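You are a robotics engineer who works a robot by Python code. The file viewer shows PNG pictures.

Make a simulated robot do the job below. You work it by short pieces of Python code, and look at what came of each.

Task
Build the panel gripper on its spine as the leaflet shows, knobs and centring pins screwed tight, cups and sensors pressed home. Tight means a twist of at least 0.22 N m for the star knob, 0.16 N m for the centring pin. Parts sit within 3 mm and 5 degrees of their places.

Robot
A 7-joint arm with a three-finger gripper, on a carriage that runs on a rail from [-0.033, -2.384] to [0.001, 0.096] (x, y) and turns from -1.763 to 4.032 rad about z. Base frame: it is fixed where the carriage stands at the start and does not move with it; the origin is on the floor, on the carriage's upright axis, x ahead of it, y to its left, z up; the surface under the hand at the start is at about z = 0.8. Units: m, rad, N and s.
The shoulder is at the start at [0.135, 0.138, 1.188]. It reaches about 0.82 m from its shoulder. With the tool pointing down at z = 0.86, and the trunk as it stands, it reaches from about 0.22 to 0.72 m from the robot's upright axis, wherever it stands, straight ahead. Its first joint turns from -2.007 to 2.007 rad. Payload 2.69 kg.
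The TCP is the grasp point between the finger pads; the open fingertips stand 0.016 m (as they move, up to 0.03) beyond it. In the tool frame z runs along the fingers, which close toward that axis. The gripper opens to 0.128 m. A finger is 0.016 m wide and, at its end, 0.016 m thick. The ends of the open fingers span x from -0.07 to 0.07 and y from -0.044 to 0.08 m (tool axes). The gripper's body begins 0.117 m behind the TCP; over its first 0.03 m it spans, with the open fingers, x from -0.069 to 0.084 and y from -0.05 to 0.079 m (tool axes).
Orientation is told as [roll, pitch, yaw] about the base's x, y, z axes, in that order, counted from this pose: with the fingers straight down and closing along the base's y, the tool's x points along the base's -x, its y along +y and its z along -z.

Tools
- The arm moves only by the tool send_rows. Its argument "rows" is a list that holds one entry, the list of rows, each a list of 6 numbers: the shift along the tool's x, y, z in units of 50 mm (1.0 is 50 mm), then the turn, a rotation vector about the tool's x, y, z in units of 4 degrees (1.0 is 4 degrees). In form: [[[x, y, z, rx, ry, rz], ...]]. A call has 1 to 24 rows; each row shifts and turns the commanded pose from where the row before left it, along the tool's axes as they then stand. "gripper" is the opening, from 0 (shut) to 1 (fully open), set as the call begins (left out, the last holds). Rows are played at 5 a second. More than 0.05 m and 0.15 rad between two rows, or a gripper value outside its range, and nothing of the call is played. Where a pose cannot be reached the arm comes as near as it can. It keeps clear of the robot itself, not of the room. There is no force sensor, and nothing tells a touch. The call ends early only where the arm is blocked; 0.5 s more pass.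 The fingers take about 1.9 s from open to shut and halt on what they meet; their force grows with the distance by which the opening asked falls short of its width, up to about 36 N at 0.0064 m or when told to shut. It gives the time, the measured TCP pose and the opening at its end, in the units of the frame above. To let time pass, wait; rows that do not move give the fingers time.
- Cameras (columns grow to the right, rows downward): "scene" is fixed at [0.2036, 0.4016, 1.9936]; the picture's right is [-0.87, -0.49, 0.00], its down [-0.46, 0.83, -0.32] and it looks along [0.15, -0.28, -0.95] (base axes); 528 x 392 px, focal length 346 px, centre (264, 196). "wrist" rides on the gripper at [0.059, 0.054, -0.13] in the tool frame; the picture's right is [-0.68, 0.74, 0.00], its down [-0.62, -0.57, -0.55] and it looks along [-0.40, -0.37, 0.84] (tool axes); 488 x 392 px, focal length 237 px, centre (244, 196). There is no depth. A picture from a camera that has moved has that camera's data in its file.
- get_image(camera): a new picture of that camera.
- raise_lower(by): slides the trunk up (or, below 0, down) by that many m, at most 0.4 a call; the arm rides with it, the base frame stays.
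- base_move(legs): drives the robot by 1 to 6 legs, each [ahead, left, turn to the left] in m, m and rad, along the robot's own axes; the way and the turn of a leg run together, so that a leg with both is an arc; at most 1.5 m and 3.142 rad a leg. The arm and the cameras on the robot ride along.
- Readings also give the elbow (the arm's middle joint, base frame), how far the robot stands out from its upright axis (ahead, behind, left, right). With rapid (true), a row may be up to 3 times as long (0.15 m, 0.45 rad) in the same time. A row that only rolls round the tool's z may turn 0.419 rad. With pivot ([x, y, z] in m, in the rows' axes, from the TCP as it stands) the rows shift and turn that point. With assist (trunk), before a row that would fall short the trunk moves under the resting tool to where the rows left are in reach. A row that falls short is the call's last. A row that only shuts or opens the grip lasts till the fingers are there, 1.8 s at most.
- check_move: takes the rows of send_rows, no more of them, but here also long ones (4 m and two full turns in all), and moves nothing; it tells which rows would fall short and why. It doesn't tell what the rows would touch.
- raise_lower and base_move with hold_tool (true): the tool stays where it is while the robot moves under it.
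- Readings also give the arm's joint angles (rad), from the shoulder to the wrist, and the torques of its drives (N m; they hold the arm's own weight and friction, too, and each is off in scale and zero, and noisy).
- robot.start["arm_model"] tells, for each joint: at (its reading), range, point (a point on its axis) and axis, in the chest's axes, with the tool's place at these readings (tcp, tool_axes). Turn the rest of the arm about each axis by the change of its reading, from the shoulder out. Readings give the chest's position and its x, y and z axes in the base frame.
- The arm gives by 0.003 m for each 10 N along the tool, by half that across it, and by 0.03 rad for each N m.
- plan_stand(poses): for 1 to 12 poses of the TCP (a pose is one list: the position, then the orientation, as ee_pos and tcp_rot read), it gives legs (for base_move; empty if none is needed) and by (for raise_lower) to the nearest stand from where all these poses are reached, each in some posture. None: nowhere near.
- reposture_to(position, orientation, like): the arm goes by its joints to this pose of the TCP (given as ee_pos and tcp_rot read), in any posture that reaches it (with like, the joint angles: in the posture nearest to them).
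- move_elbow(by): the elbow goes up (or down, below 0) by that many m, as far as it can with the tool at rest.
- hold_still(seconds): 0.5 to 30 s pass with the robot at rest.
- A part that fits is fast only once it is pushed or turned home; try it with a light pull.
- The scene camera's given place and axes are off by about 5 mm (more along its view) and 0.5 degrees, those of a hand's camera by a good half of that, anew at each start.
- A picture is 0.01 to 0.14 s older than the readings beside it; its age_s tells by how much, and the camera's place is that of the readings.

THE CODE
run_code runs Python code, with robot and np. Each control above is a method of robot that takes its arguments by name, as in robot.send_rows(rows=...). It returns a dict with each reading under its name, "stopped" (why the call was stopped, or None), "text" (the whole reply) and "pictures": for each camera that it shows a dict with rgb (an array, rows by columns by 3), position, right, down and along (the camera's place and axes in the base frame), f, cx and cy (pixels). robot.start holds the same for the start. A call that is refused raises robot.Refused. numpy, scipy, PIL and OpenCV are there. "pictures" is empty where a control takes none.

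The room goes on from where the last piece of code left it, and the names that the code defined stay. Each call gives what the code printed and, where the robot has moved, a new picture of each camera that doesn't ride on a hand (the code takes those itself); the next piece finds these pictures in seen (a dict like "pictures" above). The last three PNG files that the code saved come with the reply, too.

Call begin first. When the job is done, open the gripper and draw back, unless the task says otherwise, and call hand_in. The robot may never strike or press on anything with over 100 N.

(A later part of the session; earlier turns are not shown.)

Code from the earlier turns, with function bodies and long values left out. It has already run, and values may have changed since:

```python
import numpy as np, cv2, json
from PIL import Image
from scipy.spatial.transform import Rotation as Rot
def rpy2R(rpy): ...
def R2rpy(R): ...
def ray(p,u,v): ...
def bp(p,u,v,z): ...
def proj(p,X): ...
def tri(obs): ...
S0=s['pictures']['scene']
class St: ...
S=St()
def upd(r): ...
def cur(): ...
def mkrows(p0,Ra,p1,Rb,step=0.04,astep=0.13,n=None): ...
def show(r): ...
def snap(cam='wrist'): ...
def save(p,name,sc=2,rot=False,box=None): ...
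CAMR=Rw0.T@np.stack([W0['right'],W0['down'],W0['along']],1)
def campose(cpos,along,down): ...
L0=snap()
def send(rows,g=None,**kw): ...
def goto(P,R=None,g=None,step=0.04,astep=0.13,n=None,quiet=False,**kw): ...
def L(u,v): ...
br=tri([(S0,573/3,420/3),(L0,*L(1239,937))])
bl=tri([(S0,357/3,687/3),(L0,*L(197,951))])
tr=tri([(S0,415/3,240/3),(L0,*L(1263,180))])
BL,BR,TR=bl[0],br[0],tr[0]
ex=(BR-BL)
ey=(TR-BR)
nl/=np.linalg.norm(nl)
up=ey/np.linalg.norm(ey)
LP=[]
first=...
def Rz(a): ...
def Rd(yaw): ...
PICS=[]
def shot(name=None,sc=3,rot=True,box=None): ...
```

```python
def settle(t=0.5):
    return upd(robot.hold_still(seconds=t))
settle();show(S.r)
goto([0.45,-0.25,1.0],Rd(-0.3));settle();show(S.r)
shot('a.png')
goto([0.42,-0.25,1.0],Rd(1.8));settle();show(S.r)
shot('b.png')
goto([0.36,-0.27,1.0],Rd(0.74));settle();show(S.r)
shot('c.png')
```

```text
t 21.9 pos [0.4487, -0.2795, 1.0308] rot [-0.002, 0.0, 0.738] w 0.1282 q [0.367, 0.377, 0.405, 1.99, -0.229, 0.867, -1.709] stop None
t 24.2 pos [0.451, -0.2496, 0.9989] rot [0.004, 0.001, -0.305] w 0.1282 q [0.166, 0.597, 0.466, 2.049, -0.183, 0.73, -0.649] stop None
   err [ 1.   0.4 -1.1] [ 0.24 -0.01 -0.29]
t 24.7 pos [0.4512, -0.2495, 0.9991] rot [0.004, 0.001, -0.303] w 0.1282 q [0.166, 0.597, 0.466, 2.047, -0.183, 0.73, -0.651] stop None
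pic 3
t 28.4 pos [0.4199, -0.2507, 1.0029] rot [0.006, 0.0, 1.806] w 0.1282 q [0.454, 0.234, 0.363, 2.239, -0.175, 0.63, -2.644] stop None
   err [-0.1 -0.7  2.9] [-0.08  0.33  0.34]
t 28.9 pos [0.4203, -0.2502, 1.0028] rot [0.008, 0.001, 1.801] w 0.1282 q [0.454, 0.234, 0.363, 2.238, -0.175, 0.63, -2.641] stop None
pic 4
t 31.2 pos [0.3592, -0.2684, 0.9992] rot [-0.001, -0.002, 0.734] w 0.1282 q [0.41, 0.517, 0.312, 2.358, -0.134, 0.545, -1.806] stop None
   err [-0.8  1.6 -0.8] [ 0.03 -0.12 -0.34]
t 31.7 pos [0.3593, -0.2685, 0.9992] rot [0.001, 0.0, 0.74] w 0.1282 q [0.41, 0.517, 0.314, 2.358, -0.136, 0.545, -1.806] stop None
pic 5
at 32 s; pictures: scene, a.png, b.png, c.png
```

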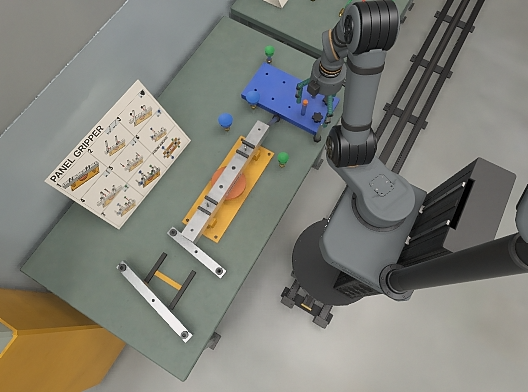

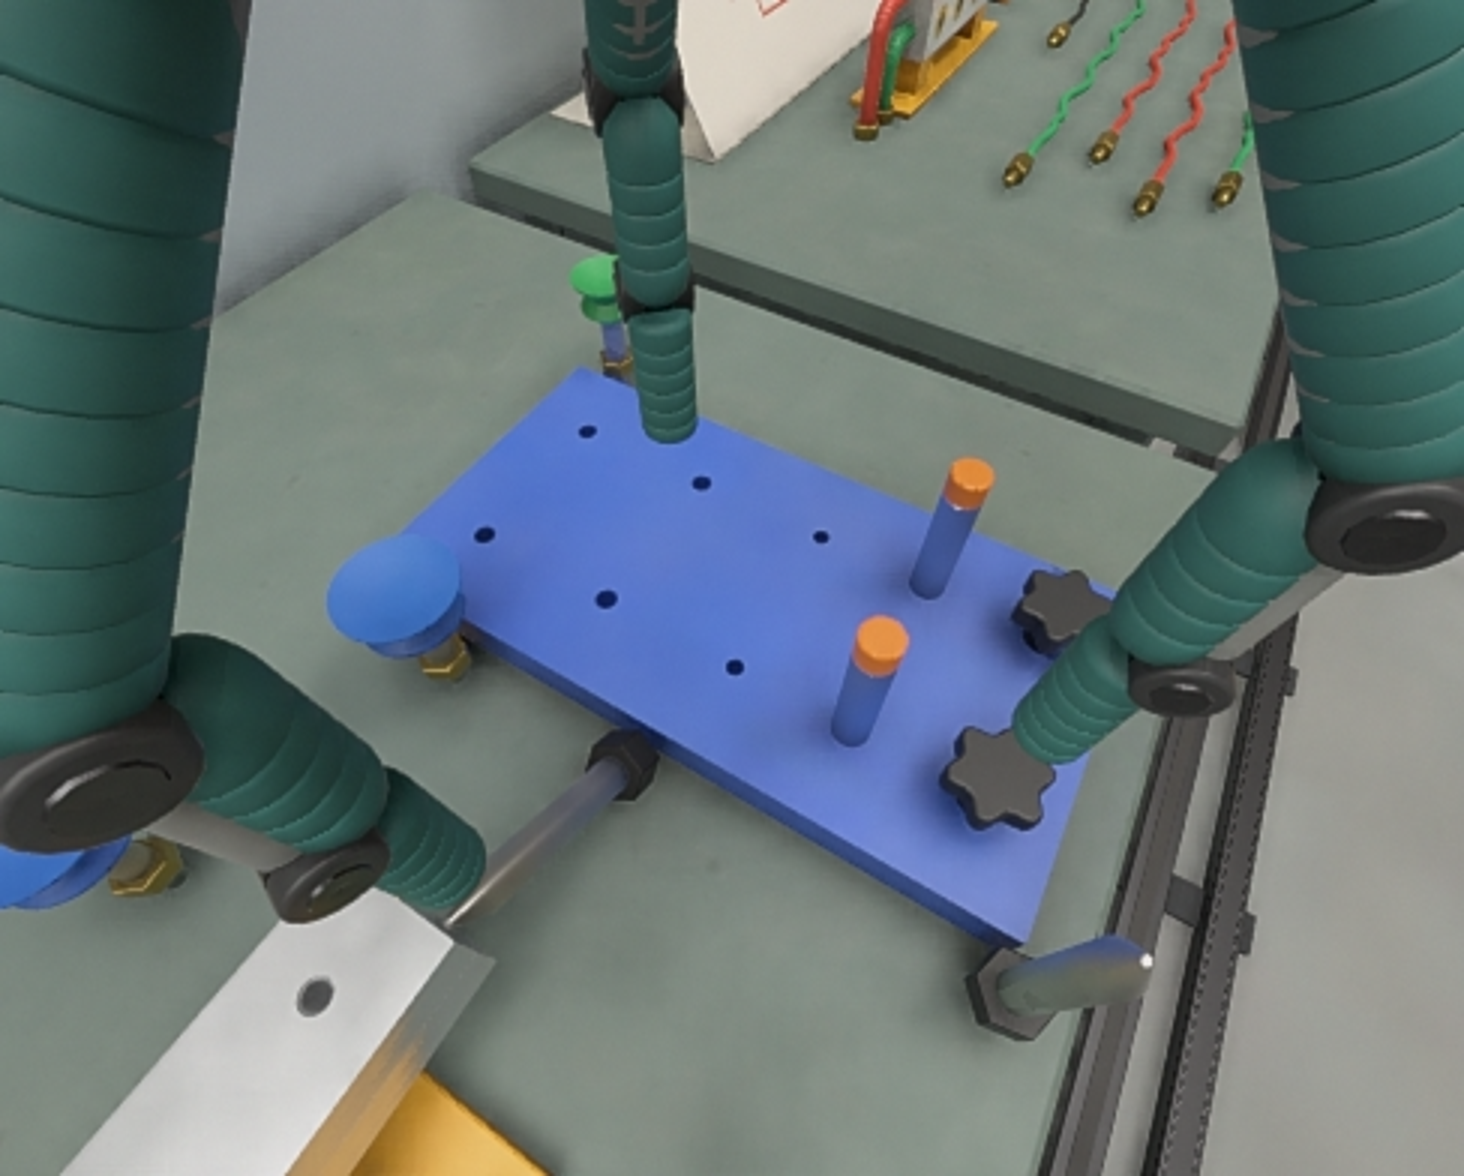

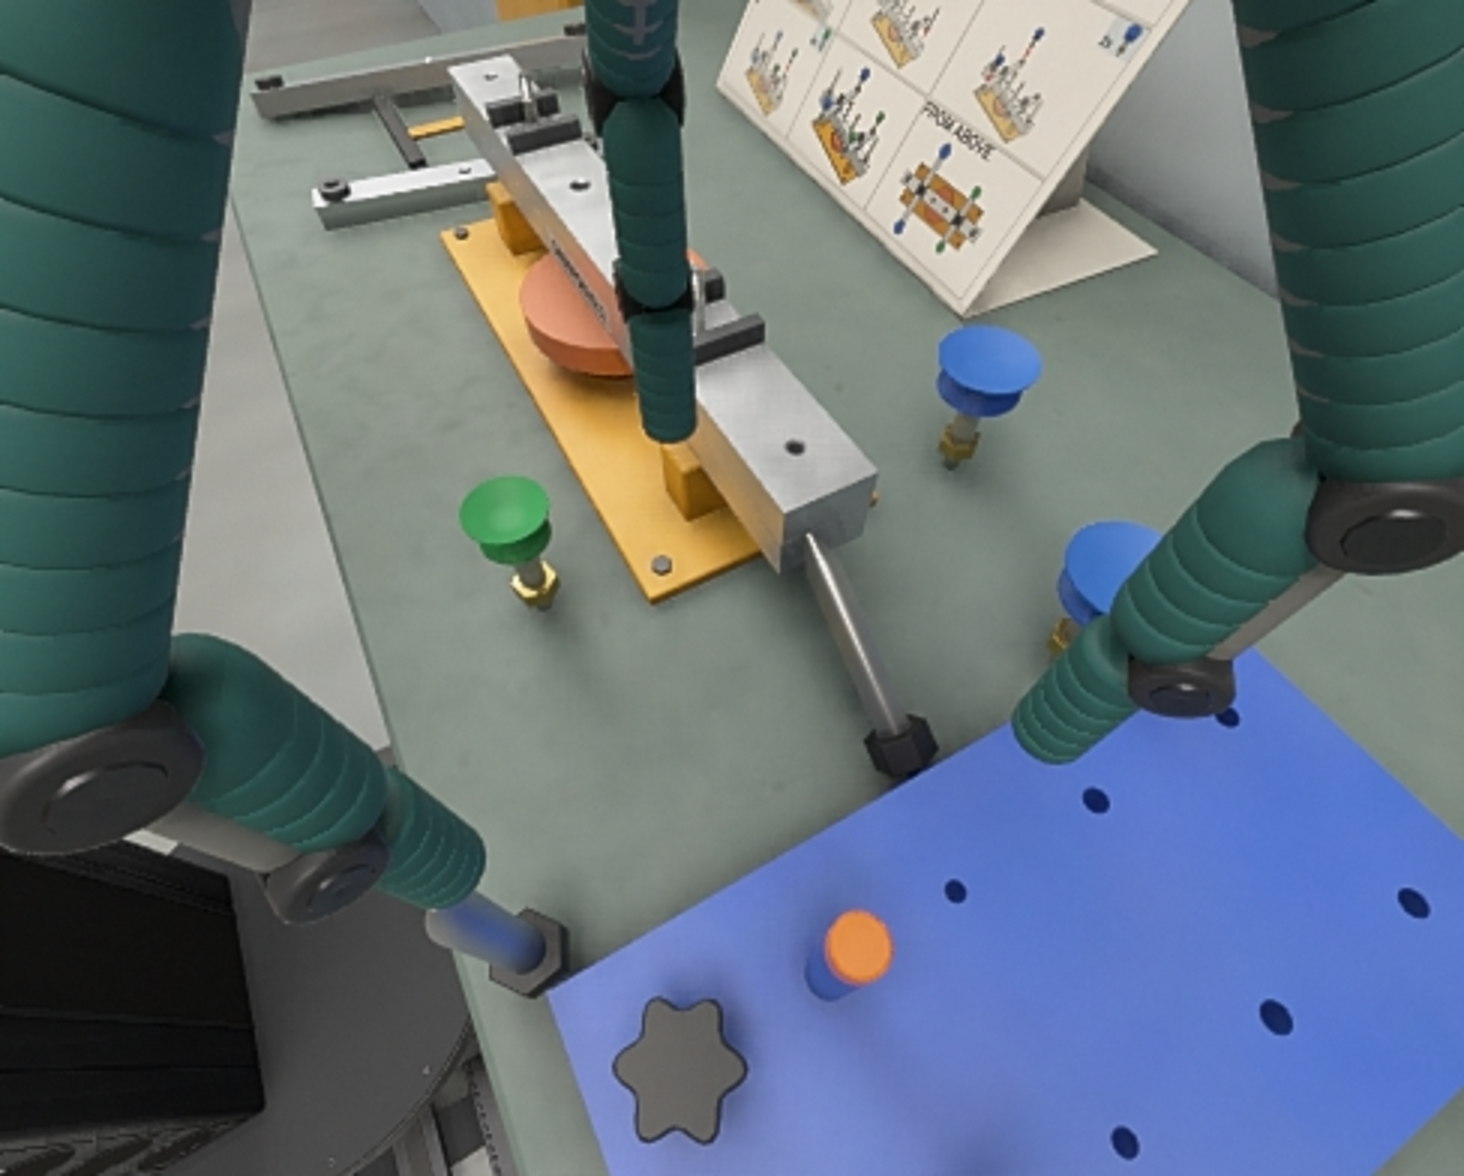

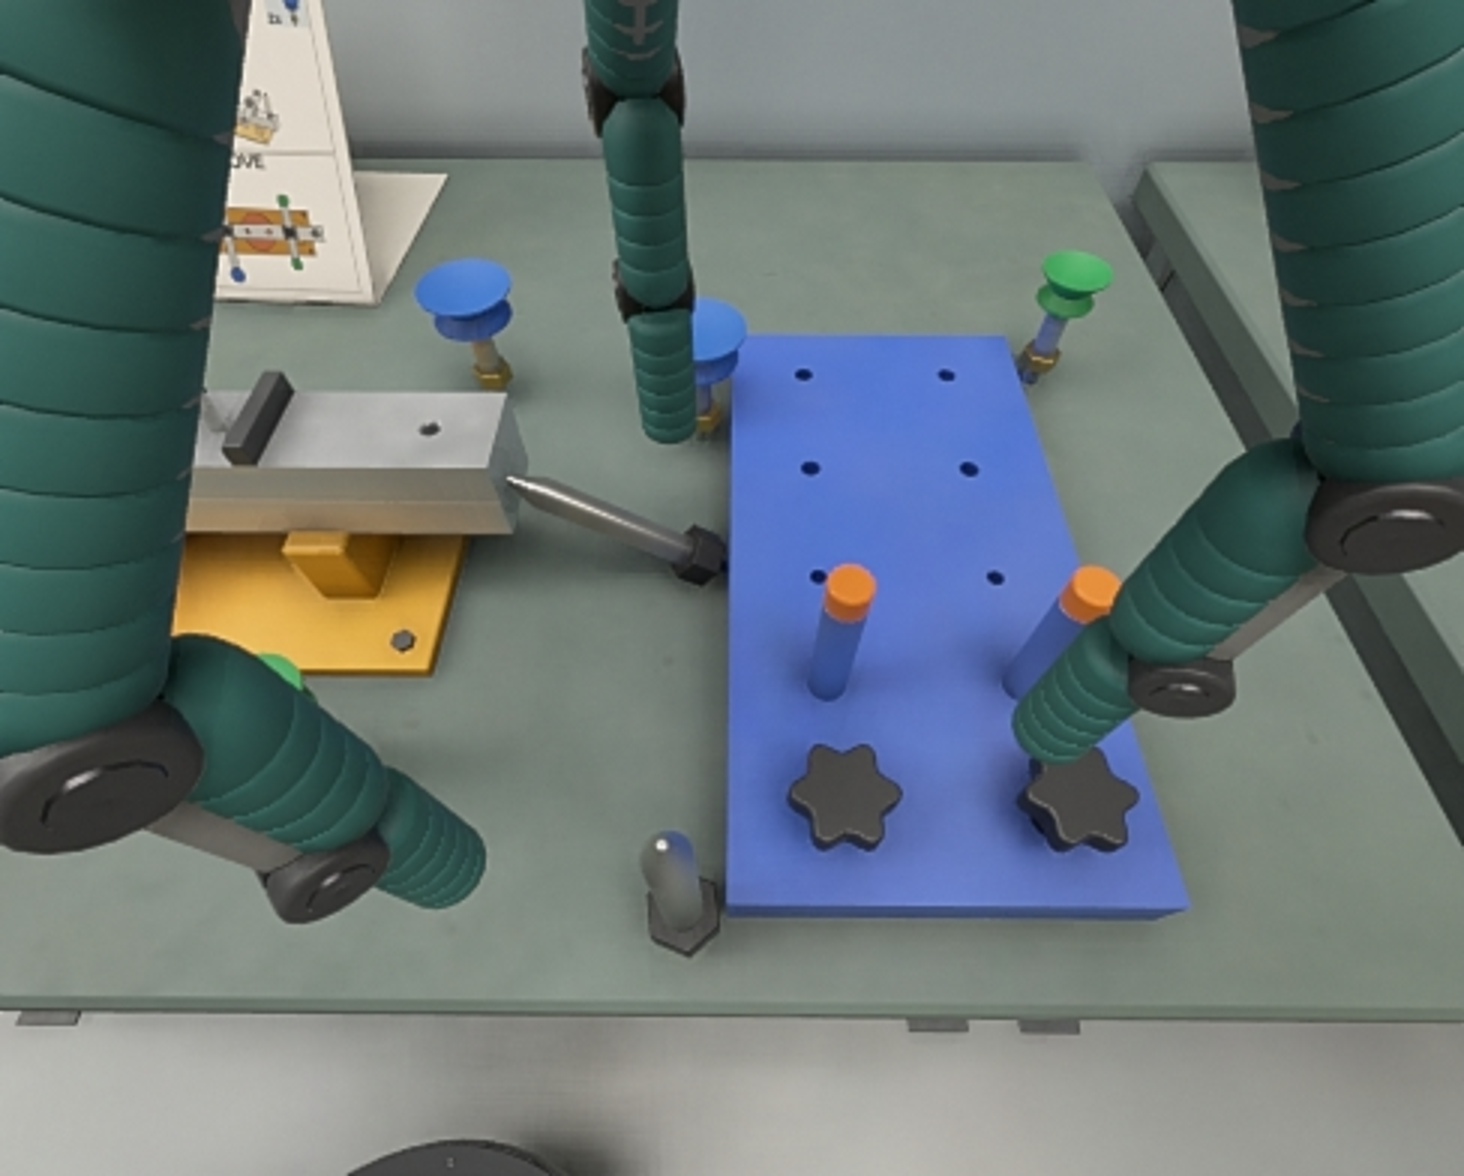

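```python
goto([0.50,-0.06,1.01],Rd(0.74));settle()
shot('a.png')
goto([0.54,0.10,1.0],Rd(-0.7));settle()
shot('b.png')
goto([0.54,0.10,1.0],Rd(2.3));settle()
shot('c.png')
```

```text
t 33.6 pos [0.5011, -0.0627, 1.0109] rot [-0.003, -0.003, 0.737] w 0.1282 q [-0.089, 0.349, 0.361, 2.192, -0.173, 0.675, -1.173] stop None
   err [ 1.1 -2.7  0.9] [-0.01 -0.24 -0.17]
pic 6
t 36.9 pos [0.5387, 0.1021, 0.9971] rot [-0.01, -0.001, -0.7] w 0.1282 q [-0.562, 0.503, 0.529, 1.943, -0.215, 0.785, 0.564] stop None
   err [-1.3  2.1 -2.9] [-0.48  0.33 -0.  ]
pic 7
t 42.6 pos [0.5401, 0.0983, 1.0002] rot [-0.001, 0.007, 2.301] w 0.1282 q [-0.134, -0.106, 0.482, 2.018, -0.201, 0.742, -2.246] stop None
   err [ 0.1 -1.7  0.2] [-0.26 -0.31  0.06]
pic 8
at 43 s; pictures: scene, a.png, b.png, c.png
```

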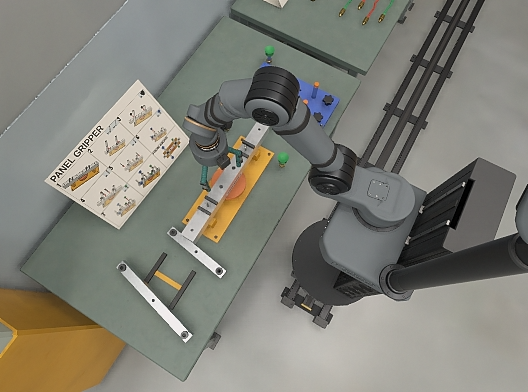

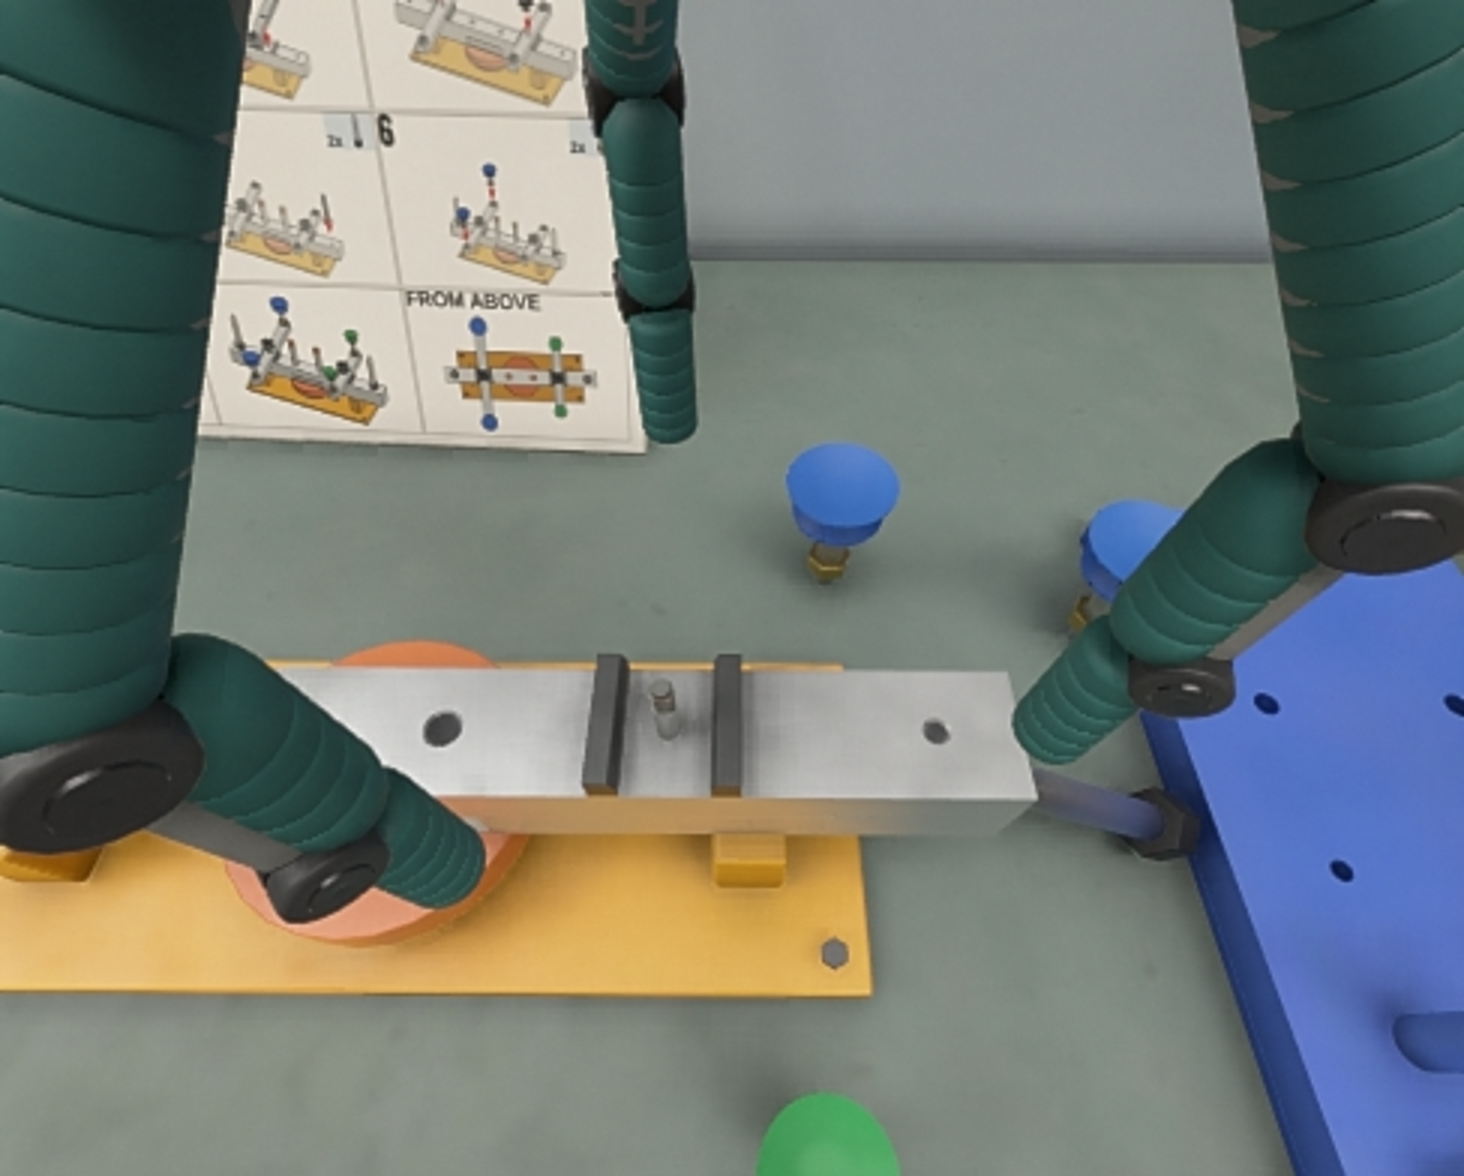

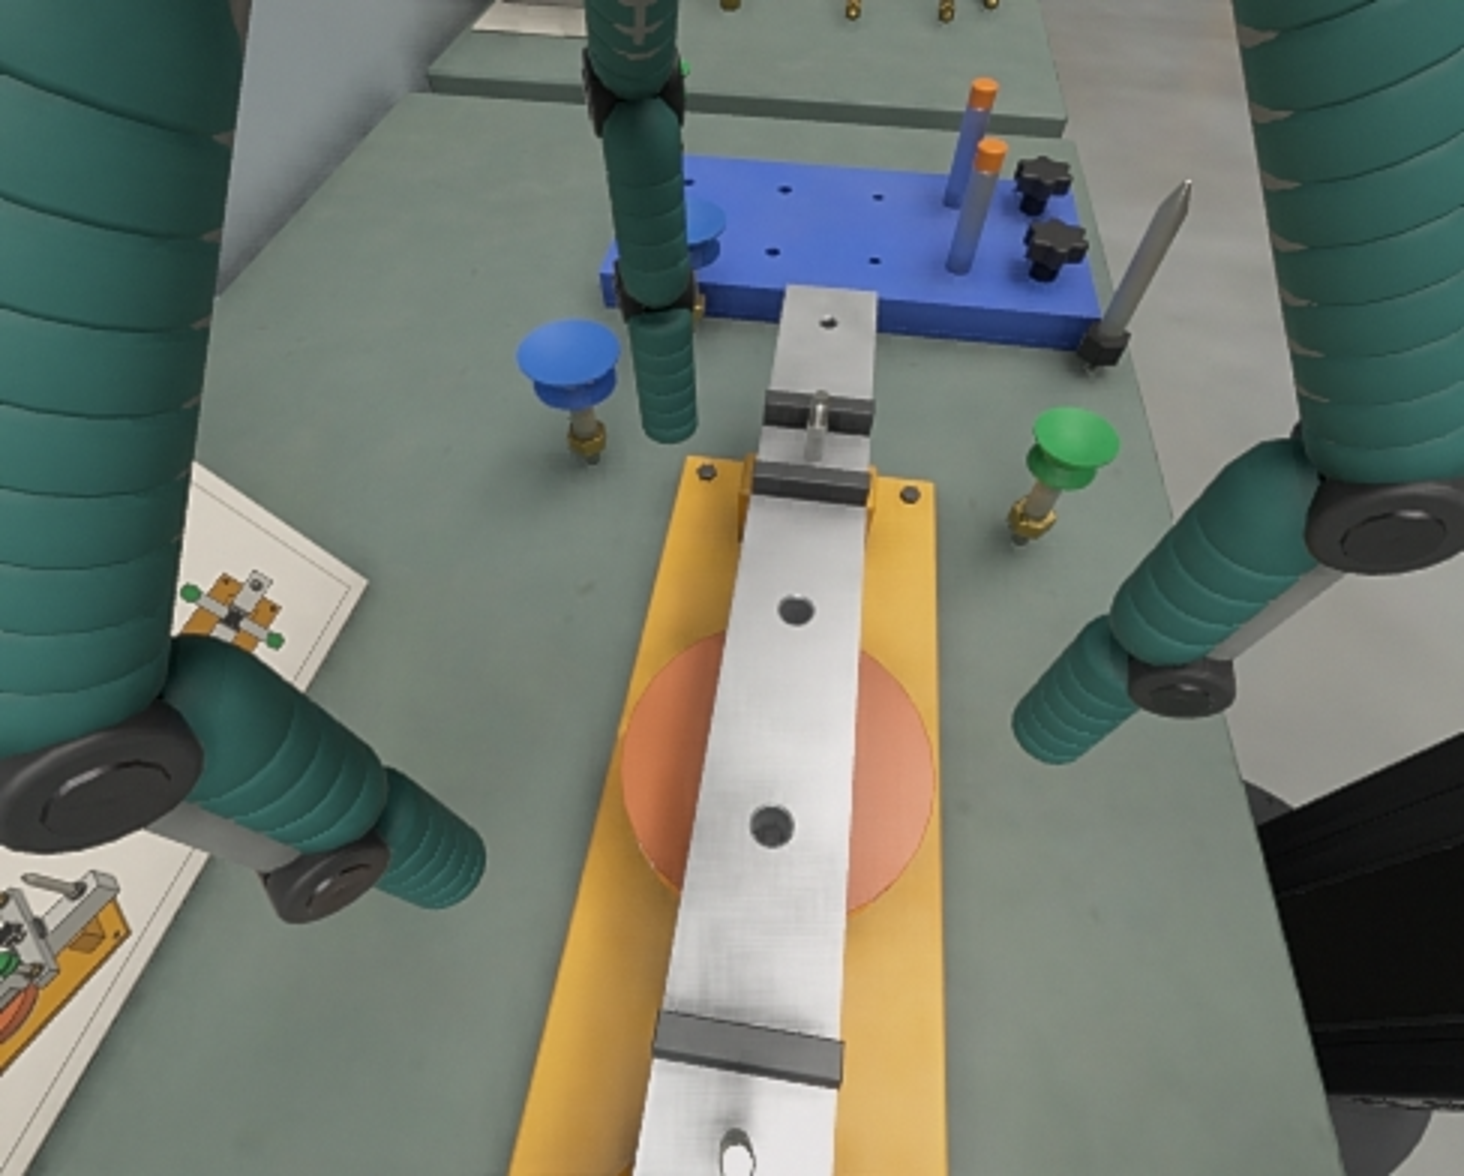

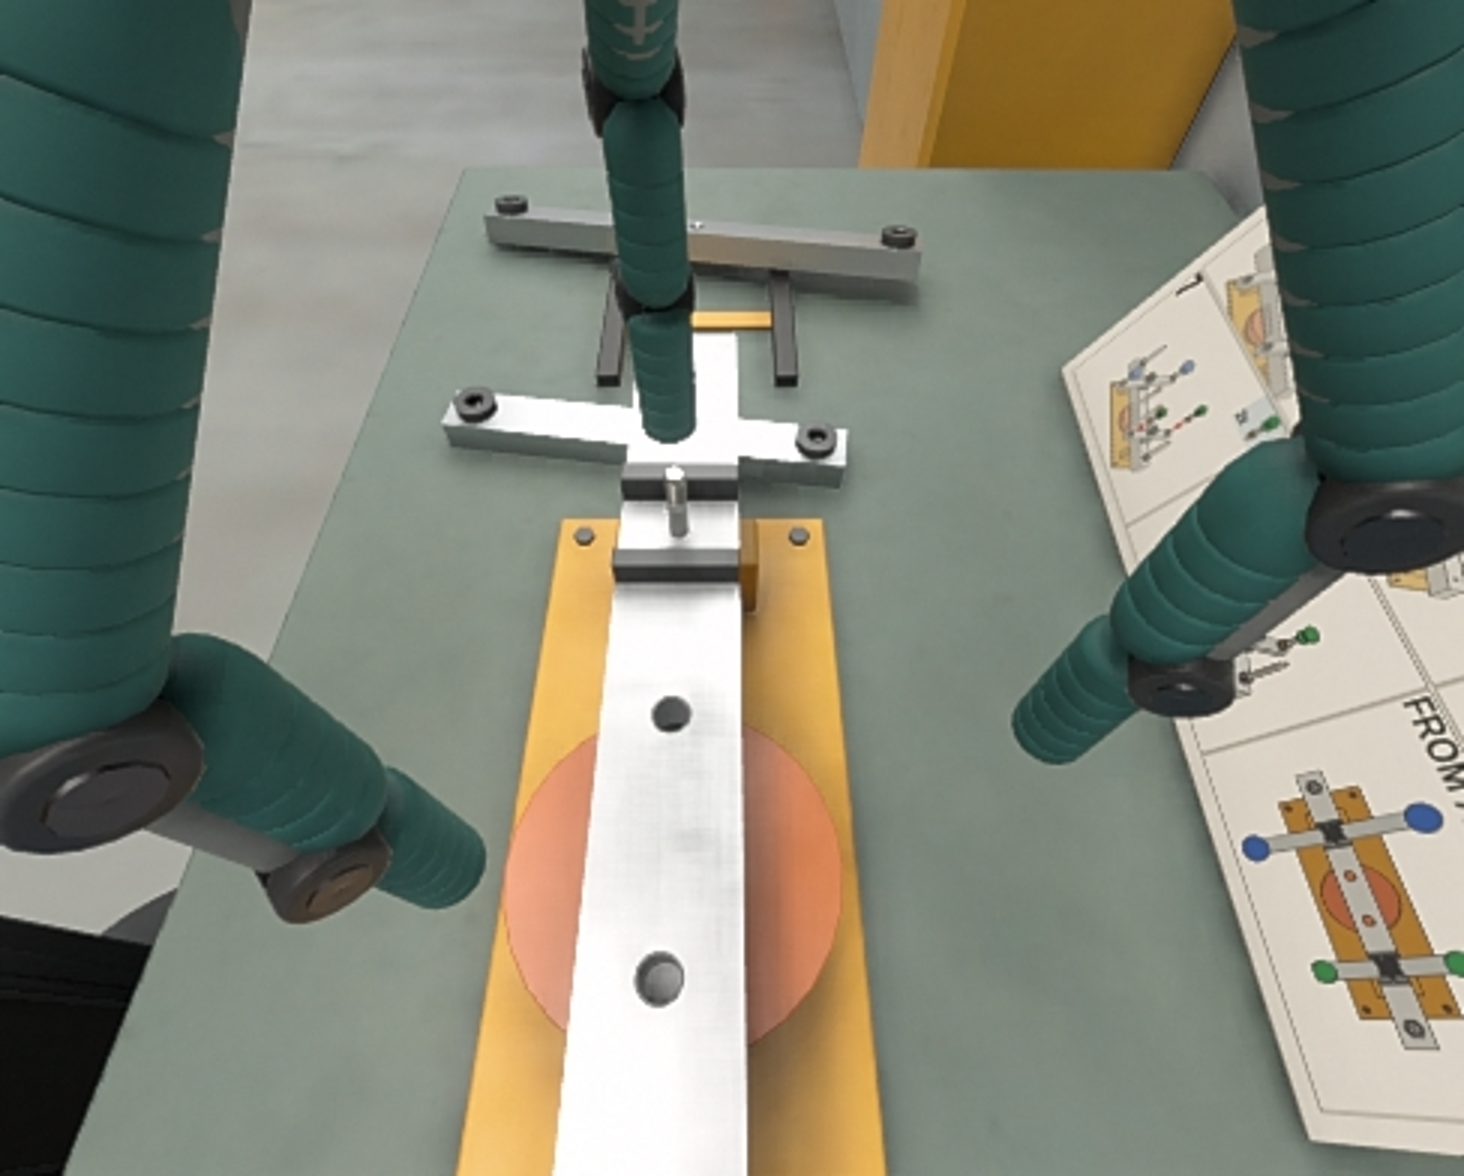

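```python
from scipy.optimize import least_squares
def D(U,V,sc=3): return (488-U/sc,392-V/sc)
def blob(q,u,v,rad=7,dark=True):
    # centroid of a dark blob near (u,v), continuous coords
    k=6
    g=q['rgb'].astype(np.float32).mean(2)
    x0,y0=int(u)-rad,int(v)-rad
    if x0<0 or y0<0 or x0+2*rad+1>488 or y0+2*rad+1>392: return u,v
    c=cv2.resize(g[y0:y0+2*rad+1,x0:x0+2*rad+1],None,fx=k,fy=k,interpolation=cv2.INTER_CUBIC)
    bg=np.median(np.r_[c[0],c[-1],c[:,0],c[:,-1]])
    cy_,cx_=int((v-y0)*k),int((u-x0)*k)
    lo=np.percentile(c[max(cy_-8,0):cy_+8,max(cx_-8,0):cx_+8],50)
    m=(c<(bg+lo)/2).astype(np.uint8)
    n,lab=cv2.connectedComponents(m)
    l=lab[cy_,cx_]
    if l==0: return u,v
    cs,_=cv2.findContours((lab==l).astype(np.uint8),cv2.RETR_EXTERNAL,cv2.CHAIN_APPROX_NONE)
    h=cv2.convexHull(max(cs,key=len));M=cv2.moments(h)
    uu,vv=x0+(M['m10']/M['m00']+.5)/k,y0+(M['m01']/M['m00']+.5)/k
    if np.hypot(uu-u,vv-v)>1.2: return u,v
    return uu,vv
OB={
'hFL':{2:(793,517),3:(485,535),5:(803,375),6:(1266,704)},
'hFR':{2:(943,518),3:(588,431),4:(1413,903),5:(946,375)},
'hML':{2:(799,633),3:(606,599),4:(1096,800),5:(811,468),6:(1342,871),7:(772,252)},
'hMR':{2:(967,634),3:(702,483),4:(1276,1017),5:(969,469),7:(785,189)},
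'hNL':{2:(806,769),3:(735,667),4:(955,891),7:(875,261)},
'hNR':{2:(994,770),3:(821,537),4:(1125,1142),5:(995,577),7:(878,197)},
'pR':{0:(1301,766),2:(386,637),3:(315,997),4:(795,447),5:(429,429),6:(935,731),7:(828,322)},
'bNR':{0:(1166,956),4:(661,565),5:(402,640),6:(834,953),7:(910,495)},
'bNL':{0:(366,950),1:(1098,883),4:(461,233),8:(584,536)},
'sL':{0:(675,761),4:(579,185),7:(772,827),8:(671,714)},
'sR':{0:(872,763),6:(442,729),7:(796,610),8:(660,979)},
}
obs=[]
for n,d in OB.items():
    for i,(U,V) in d.items():
        u,v=D(U,V);uu,vv=blob(PICS[i],u,v,rad=11 if n[0] in 's' else 8)
        obs.append((n,i,uu,vv))
def camcorr(q,x,dp=None):
    Rc=np.stack([q['right'],q['down'],q['along']],1);U,_,V=np.linalg.svd(Rc);Rc=U@V
    pos=np.array(q['position'])+Rc@x[:3];Rc=Rc@Rot.from_rotvec(x[3:6]).as_matrix()
    if dp is not None:
        t=q['tcp'][0];dR=Rot.from_rotvec(dp[3:]).as_matrix();pos=t+dR@(pos-t)+dp[:3];Rc=dR@Rc
    return dict(position=pos,right=Rc[:,0],down=Rc[:,1],along=Rc[:,2],f=q['f']*(1+x[6]),cx=q['cx'],cy=q['cy'],k1=x[7],rgb=q['rgb'])
def projk(p,X):
    d=np.array(X)-p['position'];a=d@p['along'];x=d@p['right']/a;y=d@p['down']/a;s_=1+p.get('k1',0)*(x*x+y*y)
    return np.stack([p['cx']+p['f']*x*s_,p['cy']+p['f']*y*s_],-1)
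def BA(obs,sp=0.0004,sr=0.001,sf=0.01,sk=0.02):
    names=sorted({o[0] for o in obs});ids=sorted({o[1] for o in obs})
    X0=[tri([(PICS[i],u,v) for n_,i,u,v in obs if n_==n])[0] for n in names]
    def res(z):
        x=z[:8];X=z[8:8+3*len(names)].reshape(-1,3);dp=z[8+3*len(names):].reshape(-1,6)
        C={i:camcorr(PICS[i],x,dp[k]) for k,i in enumerate(ids)}
        r=[(projk(C[i],X[names.index(n)])-[u,v])/0.25 for n,i,u,v in obs]
        return np.concatenate(r+[x[:3]/0.003,x[3:6]/0.006,[x[6]/sf,x[7]/sk],(dp[:,:3]/sp).ravel(),(dp[:,3:]/sr).ravel()])
    z0=np.r_[np.zeros(8),np.ravel(X0),np.zeros(6*len(ids))]
    o=least_squares(res,z0,x_scale=1e-3)
    z=o.x;cov=np.linalg.inv(o.jac.T@o.jac)
    print('cam',z[:8],'\n sd',np.sqrt(np.diag(cov))[:8],'rms px',np.sqrt(np.mean((o.fun[:2*len(obs)]*0.25)**2)),'cost',2*o.cost,len(o.fun)-len(z))
    return z[:8],dict(zip(names,z[8:8+3*len(names)].reshape(-1,3))),dict(zip(ids,z[8+3*len(names):].reshape(-1,6))),o
CX,PT,DP,o=BA(obs)
for k,v in PT.items(): print(k,v)
for k,v in DP.items(): print(k,v*1000)
for q in PICS:
    t,R=q['tcp'];print(R.T@(q['position']-t),Rot.from_matrix((R@CAMR).T@np.stack([q['right'],q['down'],q['along']],1)).as_rotvec())
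```

```text
cam [ 0.0082 -0.0257 -0.0037 -0.0382 -0.029  -0.0182  0.0958  0.0889] 
 sd [0.0005 0.0017 0.0025 0.0013 0.0014 0.001  0.0029 0.0033] rms px 3.2826282107249685 cost 25524.467865222505 71
bNL [0.4715 0.2593 0.7783]
bNR [ 0.4669 -0.1082  0.7877]
hFL [ 0.608  -0.3101  0.8223]
hFR [ 0.6162 -0.394   0.8211]
hML [ 0.5419 -0.3147  0.8151]
hMR [ 0.5506 -0.3982  0.81  ]
hNL [ 0.4817 -0.3143  0.806 ]
hNR [ 0.4794 -0.3983  0.8092]
pR [ 0.5192 -0.1361  0.8728]
sL [0.5224 0.1184 0.8661]
sR [0.5205 0.0368 0.8714]
0 [-2.8735 -0.8599  3.6648 -1.6894  3.9714 -5.6736]
1 [-0.6279 -0.7429  0.1901 -1.2227  0.883  -0.5875]
2 [-2.3285  1.0737 -3.1553 10.0885 12.2632 -9.41  ]
3 [ -0.0839  -0.7869  -0.4464   6.2196   6.3121 -16.4872]
4 [-0.8547 -2.4516 -0.2436  6.4767  2.7812 -6.1523]
5 [ 0.6159  1.6506 -0.2617 12.6743  3.4063 -9.9309]
6 [  5.1942   1.7912   3.2427 -21.3876 -21.9293  64.8692]
7 [ -0.1822  -0.479    0.2631 -10.9922  -2.1758 -15.3957]
8 [ 1.1406  0.8047 -3.2537 -6.8183 -3.7956 -1.5005]
[ 0.0594  0.0544 -0.1321] [0.0014 0.0017 0.0007]
[ 0.0592  0.054  -0.1306] [-0.0016 -0.0019 -0.0033]
[ 0.0605  0.0556 -0.1315] [ 0.0007  0.0008 -0.0015]
[ 0.0603  0.0542 -0.1309] [ 0.0005 -0.0001  0.0005]
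[ 0.0586  0.0565 -0.1303] [ 0.001  -0.0011  0.0011]
[ 0.0589  0.0535 -0.129 ] [ 0.0006 -0.0019  0.0023]
[ 0.0592  0.056  -0.1289] [-0.0004 -0.0005 -0.0029]
[ 0.0602  0.0553 -0.13  ] [ 0.0008 -0.0005  0.0002]
[ 0.0585  0.0536 -0.1312] [ 0.001   0.0008 -0.0009]
at 43 s; pictures: none, as the robot has not moved
```

```python
del OB['hFL'][6]; OB['hML'][6]=(1266,704); OB['hNL'][6]=(1342,871)
obs=[]
for n,d in OB.items():
    for i,(U,V) in d.items():
        u,v=D(U,V);uu,vv=blob(PICS[i],u,v,rad=11 if n[0] in 's' else 8)
        obs.append((n,i,uu,vv))
for sp,sr in [(0.00005,0.0001),(0.0003,0.0005),(0.0007,0.001)]:
    CX,PT,DP,o=BA(obs,sp,sr)
for k,v in PT.items(): print(k,v)
for k,v in DP.items(): print(k,v*1000)
print([(ob[0],ob[1],np.round(r*0.25,2)) for ob,r in zip(obs,o.fun[:2*len(obs)].reshape(-1,2)) if np.linalg.norm(r)>1.2])
```

```text
cam [-0.0015  0.0024 -0.0014 -0.0068 -0.0022  0.0022 -0.0041  0.002 ] 
 sd [0.0003 0.0016 0.0025 0.0008 0.0008 0.0005 0.002  0.0015] rms px 0.24632867089149538 cost 114.3208334381385 71
cam [-0.0015  0.001   0.0002 -0.0078 -0.0019  0.0024 -0.0026  0.0004] 
 sd [0.0004 0.0017 0.0025 0.0011 0.0011 0.0008 0.0024 0.0019] rms px 0.10742721982980664 cost 40.43216532392634 71
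cam [-0.0015  0.0009  0.0005 -0.0077 -0.002   0.0023 -0.0025 -0.0001] 
 sd [0.0005 0.0018 0.0025 0.0015 0.0015 0.0012 0.0031 0.0023] rms px 0.062369853600571235 cost 18.18479294484931 71
bNL [0.4635 0.2648 0.8167]
bNR [ 0.4585 -0.105   0.8152]
hFL [ 0.6413 -0.318   0.8302]
hFR [ 0.6396 -0.4083  0.8304]
hML [ 0.5606 -0.3168  0.8308]
hMR [ 0.5593 -0.4071  0.8306]
hNL [ 0.4855 -0.3157  0.8307]
hNR [ 0.4842 -0.406   0.8306]
pR [ 0.5178 -0.1357  0.9028]
sL [0.5215 0.1194 0.9036]
sR [0.5203 0.0393 0.9028]
0 [ 0.472  -0.3187 -0.4521 -0.3681 -0.2313  0.1337]
1 [-0.1246  0.3925 -0.216   0.2156  0.0392 -0.0531]
2 [-0.097  -0.4121 -0.6665  0.139   0.3261 -0.6903]
3 [ 0.2354  0.1459  0.592  -0.2227 -0.2973  0.2677]
4 [ 0.6449 -0.0302  0.0951  0.1039 -0.3174  0.8814]
5 [-0.4723  0.5025  0.4214 -0.0444 -0.0581  0.4394]
6 [-0.1978 -0.0142  0.0668  0.3223  0.1744 -0.7995]
7 [-0.1808 -0.2456  0.096   0.1792  0.2019 -0.1217]
8 [-0.2798 -0.0201  0.0634  0.071   0.0135 -0.1249]
[]
at 43 s; pictures: none, as the robot has not moved
```

```python
CX,PT,DP,o=BA(obs,0.0004,0.0006,1e-5,1e-5)
def C(i):
    q=PICS[i] if isinstance(i,(int,np.integer)) else i
    return camcorr(q,CX,DP.get(q.get('id')))
def T(*a,name=''):
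    X,r=tri([(C(i),*D(U,V)) for i,U,V in a]);print(name,X,[list(map(float,x)) for x in r]);return X
def B(i,U,V,z): return bp(C(i),*D(U,V),z)
print(PT)
T((0,453,725),(1,1408,614),(7,737,1160),(8,675,474),name='studL top')
T((6,661,689),(7,821,398),name='studR top')
zs=0.903
print('studL base',B(0,477,757,zs),B(8,679,528,zs),B(1,1338,655,zs))
print('studR base',B(6,668,730,zs),B(7,815,453,zs))
T((1,904,1101),(8,475,402),(4,333,187),name='short near sock')
T((1,912,598),(8,816,437),(0,313,675),name='short far sock')
T((1,905,805),(0,212,878),(4,464,170),name='short hole')
T((1,238,1138),(8,511,202),(4,268,81),name='long near sock')
T((1,564,465),(8,899,234),name='long far sock')
T((1,447,728),(8,697,226),name='long hole')
T((2,433,442),(4,990,358),(5,463,285),(6,843,485),(7,569,352),name='blue1 top')
T((2,679,493),(3,394,587),name='blue2 top')
T((2,175,983),(4,505,512),(7,1075,438),name='green1 top')
T((2,1081,415),(5,1077,270),name='green2 top')
T((2,835,860),(3,882,638),(4,860,946),(5,850,584),(7,992,146),name='sens1 top')
T((2,1102,862),(3,971,473),(5,1097,586),(7,985,86),name='sens2 top')
T((2,830,1076),(3,1001,775),(4,680,1069),(5,845,794),(7,1057,236),name='knob1 top')
T((2,1090,1078),(5,1083,795),(7,1044,171),name='knob2 top')
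T((3,1147,961),(5,662,845),(7,1188,183),name='pin1 tip')
T((2,471,683),(4,809,535),(5,509,480),name='pin2 tip')
T((2,681,733),(3,622,764),(4,901,745),(5,699,555),name='pin2 hex')
T((3,1010,992),(4,528,953),(5,683,912),(7,1104,347),name='pin1 hex')
T((2,347,419),(4,964,318),(5,377,303),(6,646,453),name='leaflet corner')
T((2,426,266),(4,1157,252),(5,447,174),name='leaflet foot')
T((2,1093,251),(5,1083,162),(7,412,93),name='table corner')
```

```text
cam [-0.0015  0.0006  0.0001 -0.0082 -0.0018  0.0024 -0.      0.    ] 
 sd [0.0004 0.0017 0.0025 0.0011 0.0012 0.0009 0.     0.    ] rms px 0.09294256319597356 cost 32.39928574975414 71
{'bNL': array([0.4636, 0.2648, 0.8165]), 'bNR': array([ 0.4586, -0.105 ,  0.8147]), 'hFL': array([ 0.6411, -0.318 ,  0.8299]), 'hFR': array([ 0.6396, -0.4083,  0.8299]), 'hML': array([ 0.5607, -0.3168,  0.8303]), 'hMR': array([ 0.5594, -0.4071,  0.8301]), 'hNL': array([ 0.4855, -0.3157,  0.8302]), 'hNR': array([ 0.4842, -0.4061,  0.83  ]), 'pR': array([ 0.5177, -0.1358,  0.9024]), 'sL': array([0.5216, 0.1195, 0.9031]), 'sR': array([0.5204, 0.0393, 0.9022])}
studL top [0.5227 0.199  0.937 ] [[-0.2, -0.5], [-0.0, 1.1], [-0.0, -1.4], [0.3, -0.5]]
studR top [ 0.5195 -0.041   0.9351] [[-0.0, 0.1], [-0.0, -0.0]]
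studL base [0.5237 0.2005 0.903 ] [0.5225 0.2015 0.903 ] [0.5248 0.1964 0.903 ]
studR base [ 0.5191 -0.0409  0.903 ] [ 0.5188 -0.0427  0.903 ]
short near sock [0.3903 0.3584 0.8309] [[0.1, -0.3], [-0.1, -0.2], [0.0, 0.2]]
short far sock [0.5972 0.326  0.8307] [[-0.1, 0.4], [-0.2, -0.1], [0.2, -0.6]]
short hole [0.4938 0.3428 0.8251] [[0.1, 0.0], [-0.2, -0.1], [0.0, 0.1]]
long near sock [0.38   0.5806 0.8348] [[0.4, -1.3], [-0.3, -0.3], [-0.0, 0.3]]
long far sock [0.6693 0.5076 0.8499] [[0.0, 0.1], [0.0, -0.0]]
long hole [0.5246 0.5429 0.8365] [[0.1, 0.2], [0.1, -0.1]]
blue1 top [ 0.6522 -0.118   0.8848] [[0.1, 0.8], [0.4, -0.5], [0.1, -0.7], [-0.1, 0.5], [-0.0, 0.2]]
blue2 top [ 0.6143 -0.2536  0.8835] [[-0.0, 0.1], [-0.1, -0.1]]
green1 top [ 0.3934 -0.0887  0.8837] [[-0.8, 0.8], [-0.1, 0.1], [-0.6, -0.1]]
green2 top [ 0.6763 -0.4816  0.8783] [[0.0, -0.0], [-0.0, 0.0]]
sens1 top [ 0.4255 -0.3146  0.9125] [[-0.2, 0.4], [0.1, -0.0], [-0.4, 0.6], [-0.2, -0.2], [-0.4, -0.1]]
sens2 top [ 0.4243 -0.4049  0.912 ] [[-0.5, 0.3], [-0.0, -0.5], [0.2, -0.0], [-0.0, 0.1]]
knob1 top [ 0.3651 -0.314   0.859 ] [[-0.1, 0.6], [0.2, 0.3], [-0.3, 0.4], [-0.2, 0.1], [-0.7, -0.2]]
knob2 top [ 0.3641 -0.4053  0.8584] [[0.3, 0.8], [-0.3, 0.1], [-0.3, -0.1]]
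pin1 tip [ 0.3292 -0.2513  0.9283] [[0.7, -0.2], [-0.2, -0.5], [-0.1, 0.3]]
pin2 tip [ 0.5072 -0.167   0.8809] [[-0.5, -0.1], [-0.0, -0.1], [0.5, 0.1]]
pin2 hex [ 0.5089 -0.2536  0.8181] [[0.4, -0.3], [-0.1, 0.3], [-0.5, -0.1], [0.1, -0.1]]
pin1 hex [ 0.3289 -0.2508  0.8217] [[0.2, -1.3], [-1.2, 0.0], [-0.1, -1.0], [-0.1, 0.5]]
leaflet corner [ 0.7514 -0.0094  0.8073] [[-0.9, -0.3], [0.3, 0.3], [0.3, 0.0], [0.0, 0.3]]
leaflet foot [ 0.9383 -0.0216  0.8081] [[-0.4, -0.2], [-0.1, 0.2], [0.3, 0.0]]
table corner [ 0.9599 -0.598   0.8057] [[1.2, -0.5], [-1.0, 0.1], [0.2, 0.4]]
at 43 s; pictures: none, as the robot has not moved
```

```python
goto([0.60,0.30,1.0],Rd(1.6))
FP={}
for g in [1.0,0.7,0.5,0.4,0.3,0.2,0.1,0.0]:
    send([[0]*6],g=g);settle();q=snap();FP[g]=(S.r['grip_width'],q)
    print(g,S.r['grip_width'],S.r['t'])
tiles=[np.array(Image.fromarray(FP[g][1]['rgb']).rotate(180).crop((84,100,404,320)).resize((640,440),Image.BICUBIC)) for g in [0.7,0.5,0.4,0.3,0.2,0.1]]
Image.fromarray(np.vstack([np.hstack(tiles[0:2]),np.hstack(tiles[2:4]),np.hstack(tiles[4:6])])).save('a.png')
```

```text
t 44.9 pos [0.5994, 0.3023, 0.9999] rot [-0.003, -0.001, 1.603] w 0.1282 q [-0.463, -0.068, 0.862, 1.239, -0.337, 1.218, -1.408] stop None
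   err [-0.6  2.3 -0.1] [ 0.06 -0.17  0.17]
1.0 0.1282 45.7
0.7 0.0899 47.2
0.5 0.0638 48.5
0.4 0.0509 49.7
0.3 0.038 50.8
0.2 0.0262 51.9
0.1 0.0127 53.0
0.0 0.0022 54.0
at 54 s; pictures: scene, a.png
```

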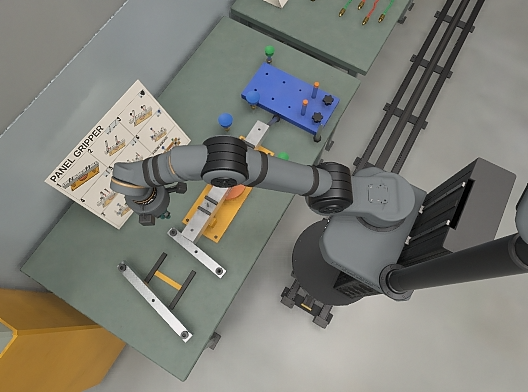

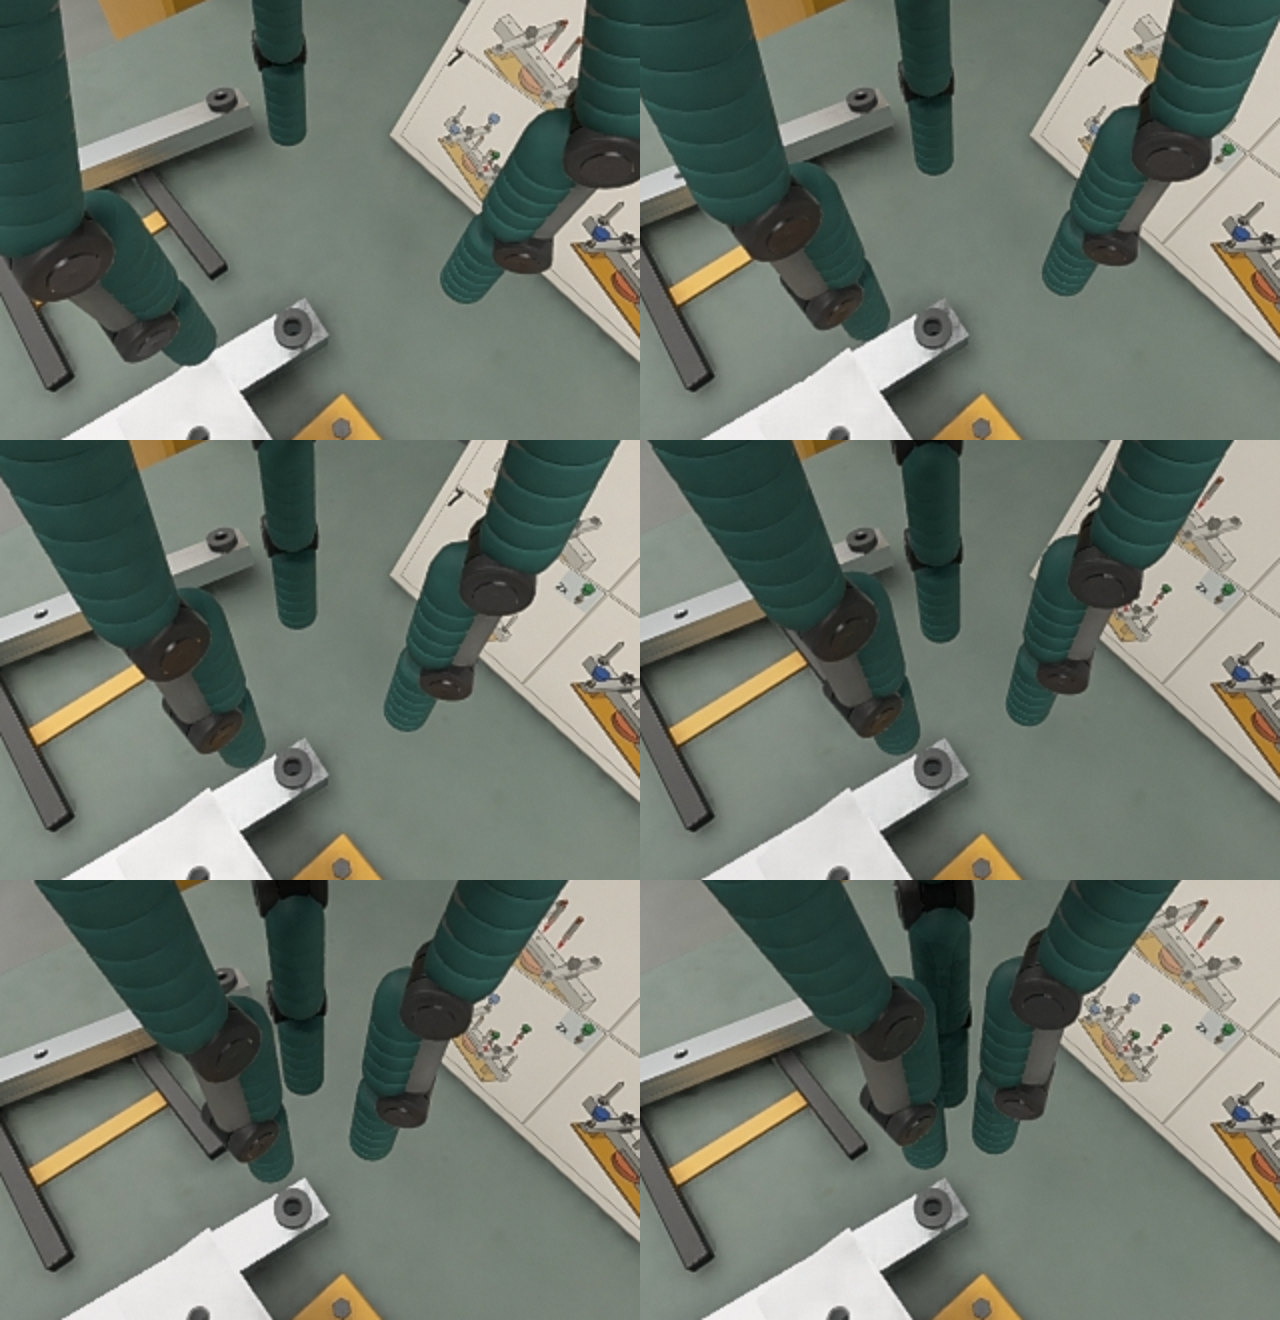

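```python
CT=np.mean([q['tcp'][1].T@(C(dict(q,id=None))['position']-q['tcp'][0]) for q in PICS],0)
CR=Rot.from_matrix([q['tcp'][1].T@np.stack([C(dict(q,id=None))[k] for k in('right','down','along')],1) for q in PICS]).mean().as_matrix()
print(CT,CR)
TC=dict(position=CT,right=CR[:,0],down=CR[:,1],along=CR[:,2],f=237.,cx=244.,cy=196.)  # camera in the tool frame
def tl(x,y): return (488-(84+x/2),392-(100+y/2))
F={1.0:[D(669,417),D(1050,727),D(443,867)],
0.7:[tl(288,127),tl(463,281),tl(191,342)],0.5:[tl(295,156),tl(424,274),tl(226,318)],0.4:[tl(297,170),tl(406,269),tl(242,306)],
0.3:[tl(300,183),tl(387,265),tl(257,292)],0.2:[tl(305,195),tl(371,260),tl(271,280)]}
AZ=np.radians([210,-30,90])
for g,pts in F.items():
    f=lambda z:np.concatenate([proj(TC,[z[0]*np.cos(a),z[0]*np.sin(a),z[1]])-p_ for a,p_ in zip(AZ,pts)])
    o=least_squares(f,[0.04,0.02]);print(g,FP[g][0]/2+0.008,o.x,np.round(o.fun,1))
    for a,p_ in zip(AZ,pts):
        rho=FP[g][0]/2+0.008
        o=least_squares(lambda z:proj(TC,[rho*np.cos(a+z[0]),rho*np.sin(a+z[0]),z[1]])-p_,[0,0.02]);print('     ',o.x)
```

```text
[ 0.0601  0.0533 -0.1307] [[-0.6784 -0.6109 -0.4082]
 [ 0.7347 -0.5637 -0.3775]
 [ 0.0005 -0.556   0.8312]]
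1.0 0.0721 [0.0723 0.0098] [-0.2 -1.2 -0.8 -0.1  0.5  0.9]
      [-0.0014  0.0083]
      [-0.004   0.0105]
      [-0.0201  0.0078]
0.7 0.05295 [0.0533 0.0197] [ 0.  -1.1 -1.   0.2  0.2  0.6]
      [0.0009 0.018 ]
      [-0.0068  0.0211]
      [0.0057 0.0216]
0.5 0.0399 [0.0403 0.0228] [ 0.4 -0.8 -0.7  0.1  0.3  0.6]
      [0.008  0.0213]
      [0.0037 0.0229]
      [0.0603 0.0302]
0.4 0.03345 [0.0339 0.0234] [-0.2 -0.5 -0.4 -0.2  0.4  0.6]
      [-0.0049  0.0222]
      [0.0237 0.0216]
      [0.0331 0.0276]
0.3 0.027 [0.0271 0.0233] [-0.3 -0.6 -0.6  0.4  0.1  0.1]
      [-0.0088  0.0223]
      [-0.1059  0.03  ]
      [0.0104 0.0243]
0.2 0.0211 [0.021  0.0229] [ 0.7 -0.6 -0.3  0.5  0.2  0. ]
      [0.0258 0.0224]
      [0.0938 0.0198]
      [-0.0199  0.0221]
at 54 s; pictures: none, as the robot has not moved
```

```python
r=upd(robot.base_move(legs=[[0,0.085,0]]));print(r['text'])
goto([0.53,0.47,0.94],Rd(2.1),g=1.0);send([[0]*6],g=1.0);settle()
shot('a.png')
goto([0.50,0.45,0.96],Rd(0.74));settle()
shot('b.png')
```

```text
t: 55.5
ee_pos: [0.5983, 0.3888, 1.0008]
tcp_rot: [-0.002, 0.003, 1.606]
grip_width: 0.0022
joint angles: [-0.463, -0.068, 0.862, 1.236, -0.339, 1.227, -1.412]
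joint torques: [0.39, 0.42, -15.88, -6.03, -0.15, 0.1, 0.03]
elbow: [0.4091, 0.276, 1.3675]
trunk travel left (down, up): [-0.824, 0.166]
robot x, y, heading: [-0.0, 0.0839, -0.002]
stands out: [0.649, 0.218, 0.372, 2.681]
chest position: [0.0013, 0.0856, 1.2069]
chest axes: [[1.0, 0.0001, 0.0001], [-0.0001, 1.0, -0.0007], [-0.0001, 0.0007, 1.0]]
t 56.9 pos [0.5303, 0.4692, 0.94] rot [-0.002, 0.0, 2.1] w 0.1095 q [-0.531, -0.208, 0.944, 1.346, -0.267, 0.997, -1.625] stop None
   err [ 0.3 -0.8  0. ] [ 0.06 -0.1  -0.  ]
pic 9
t 60.5 pos [0.4994, 0.4494, 0.9601] rot [0.005, -0.003, 0.74] w 0.1284 q [-0.654, -0.052, 0.784, 1.602, -0.225, 0.876, -0.269] stop None
   err [-0.6 -0.6  0.1] [0.33 0.07 0.  ]
pic 10
at 61 s; pictures: scene, a.png, b.png
```

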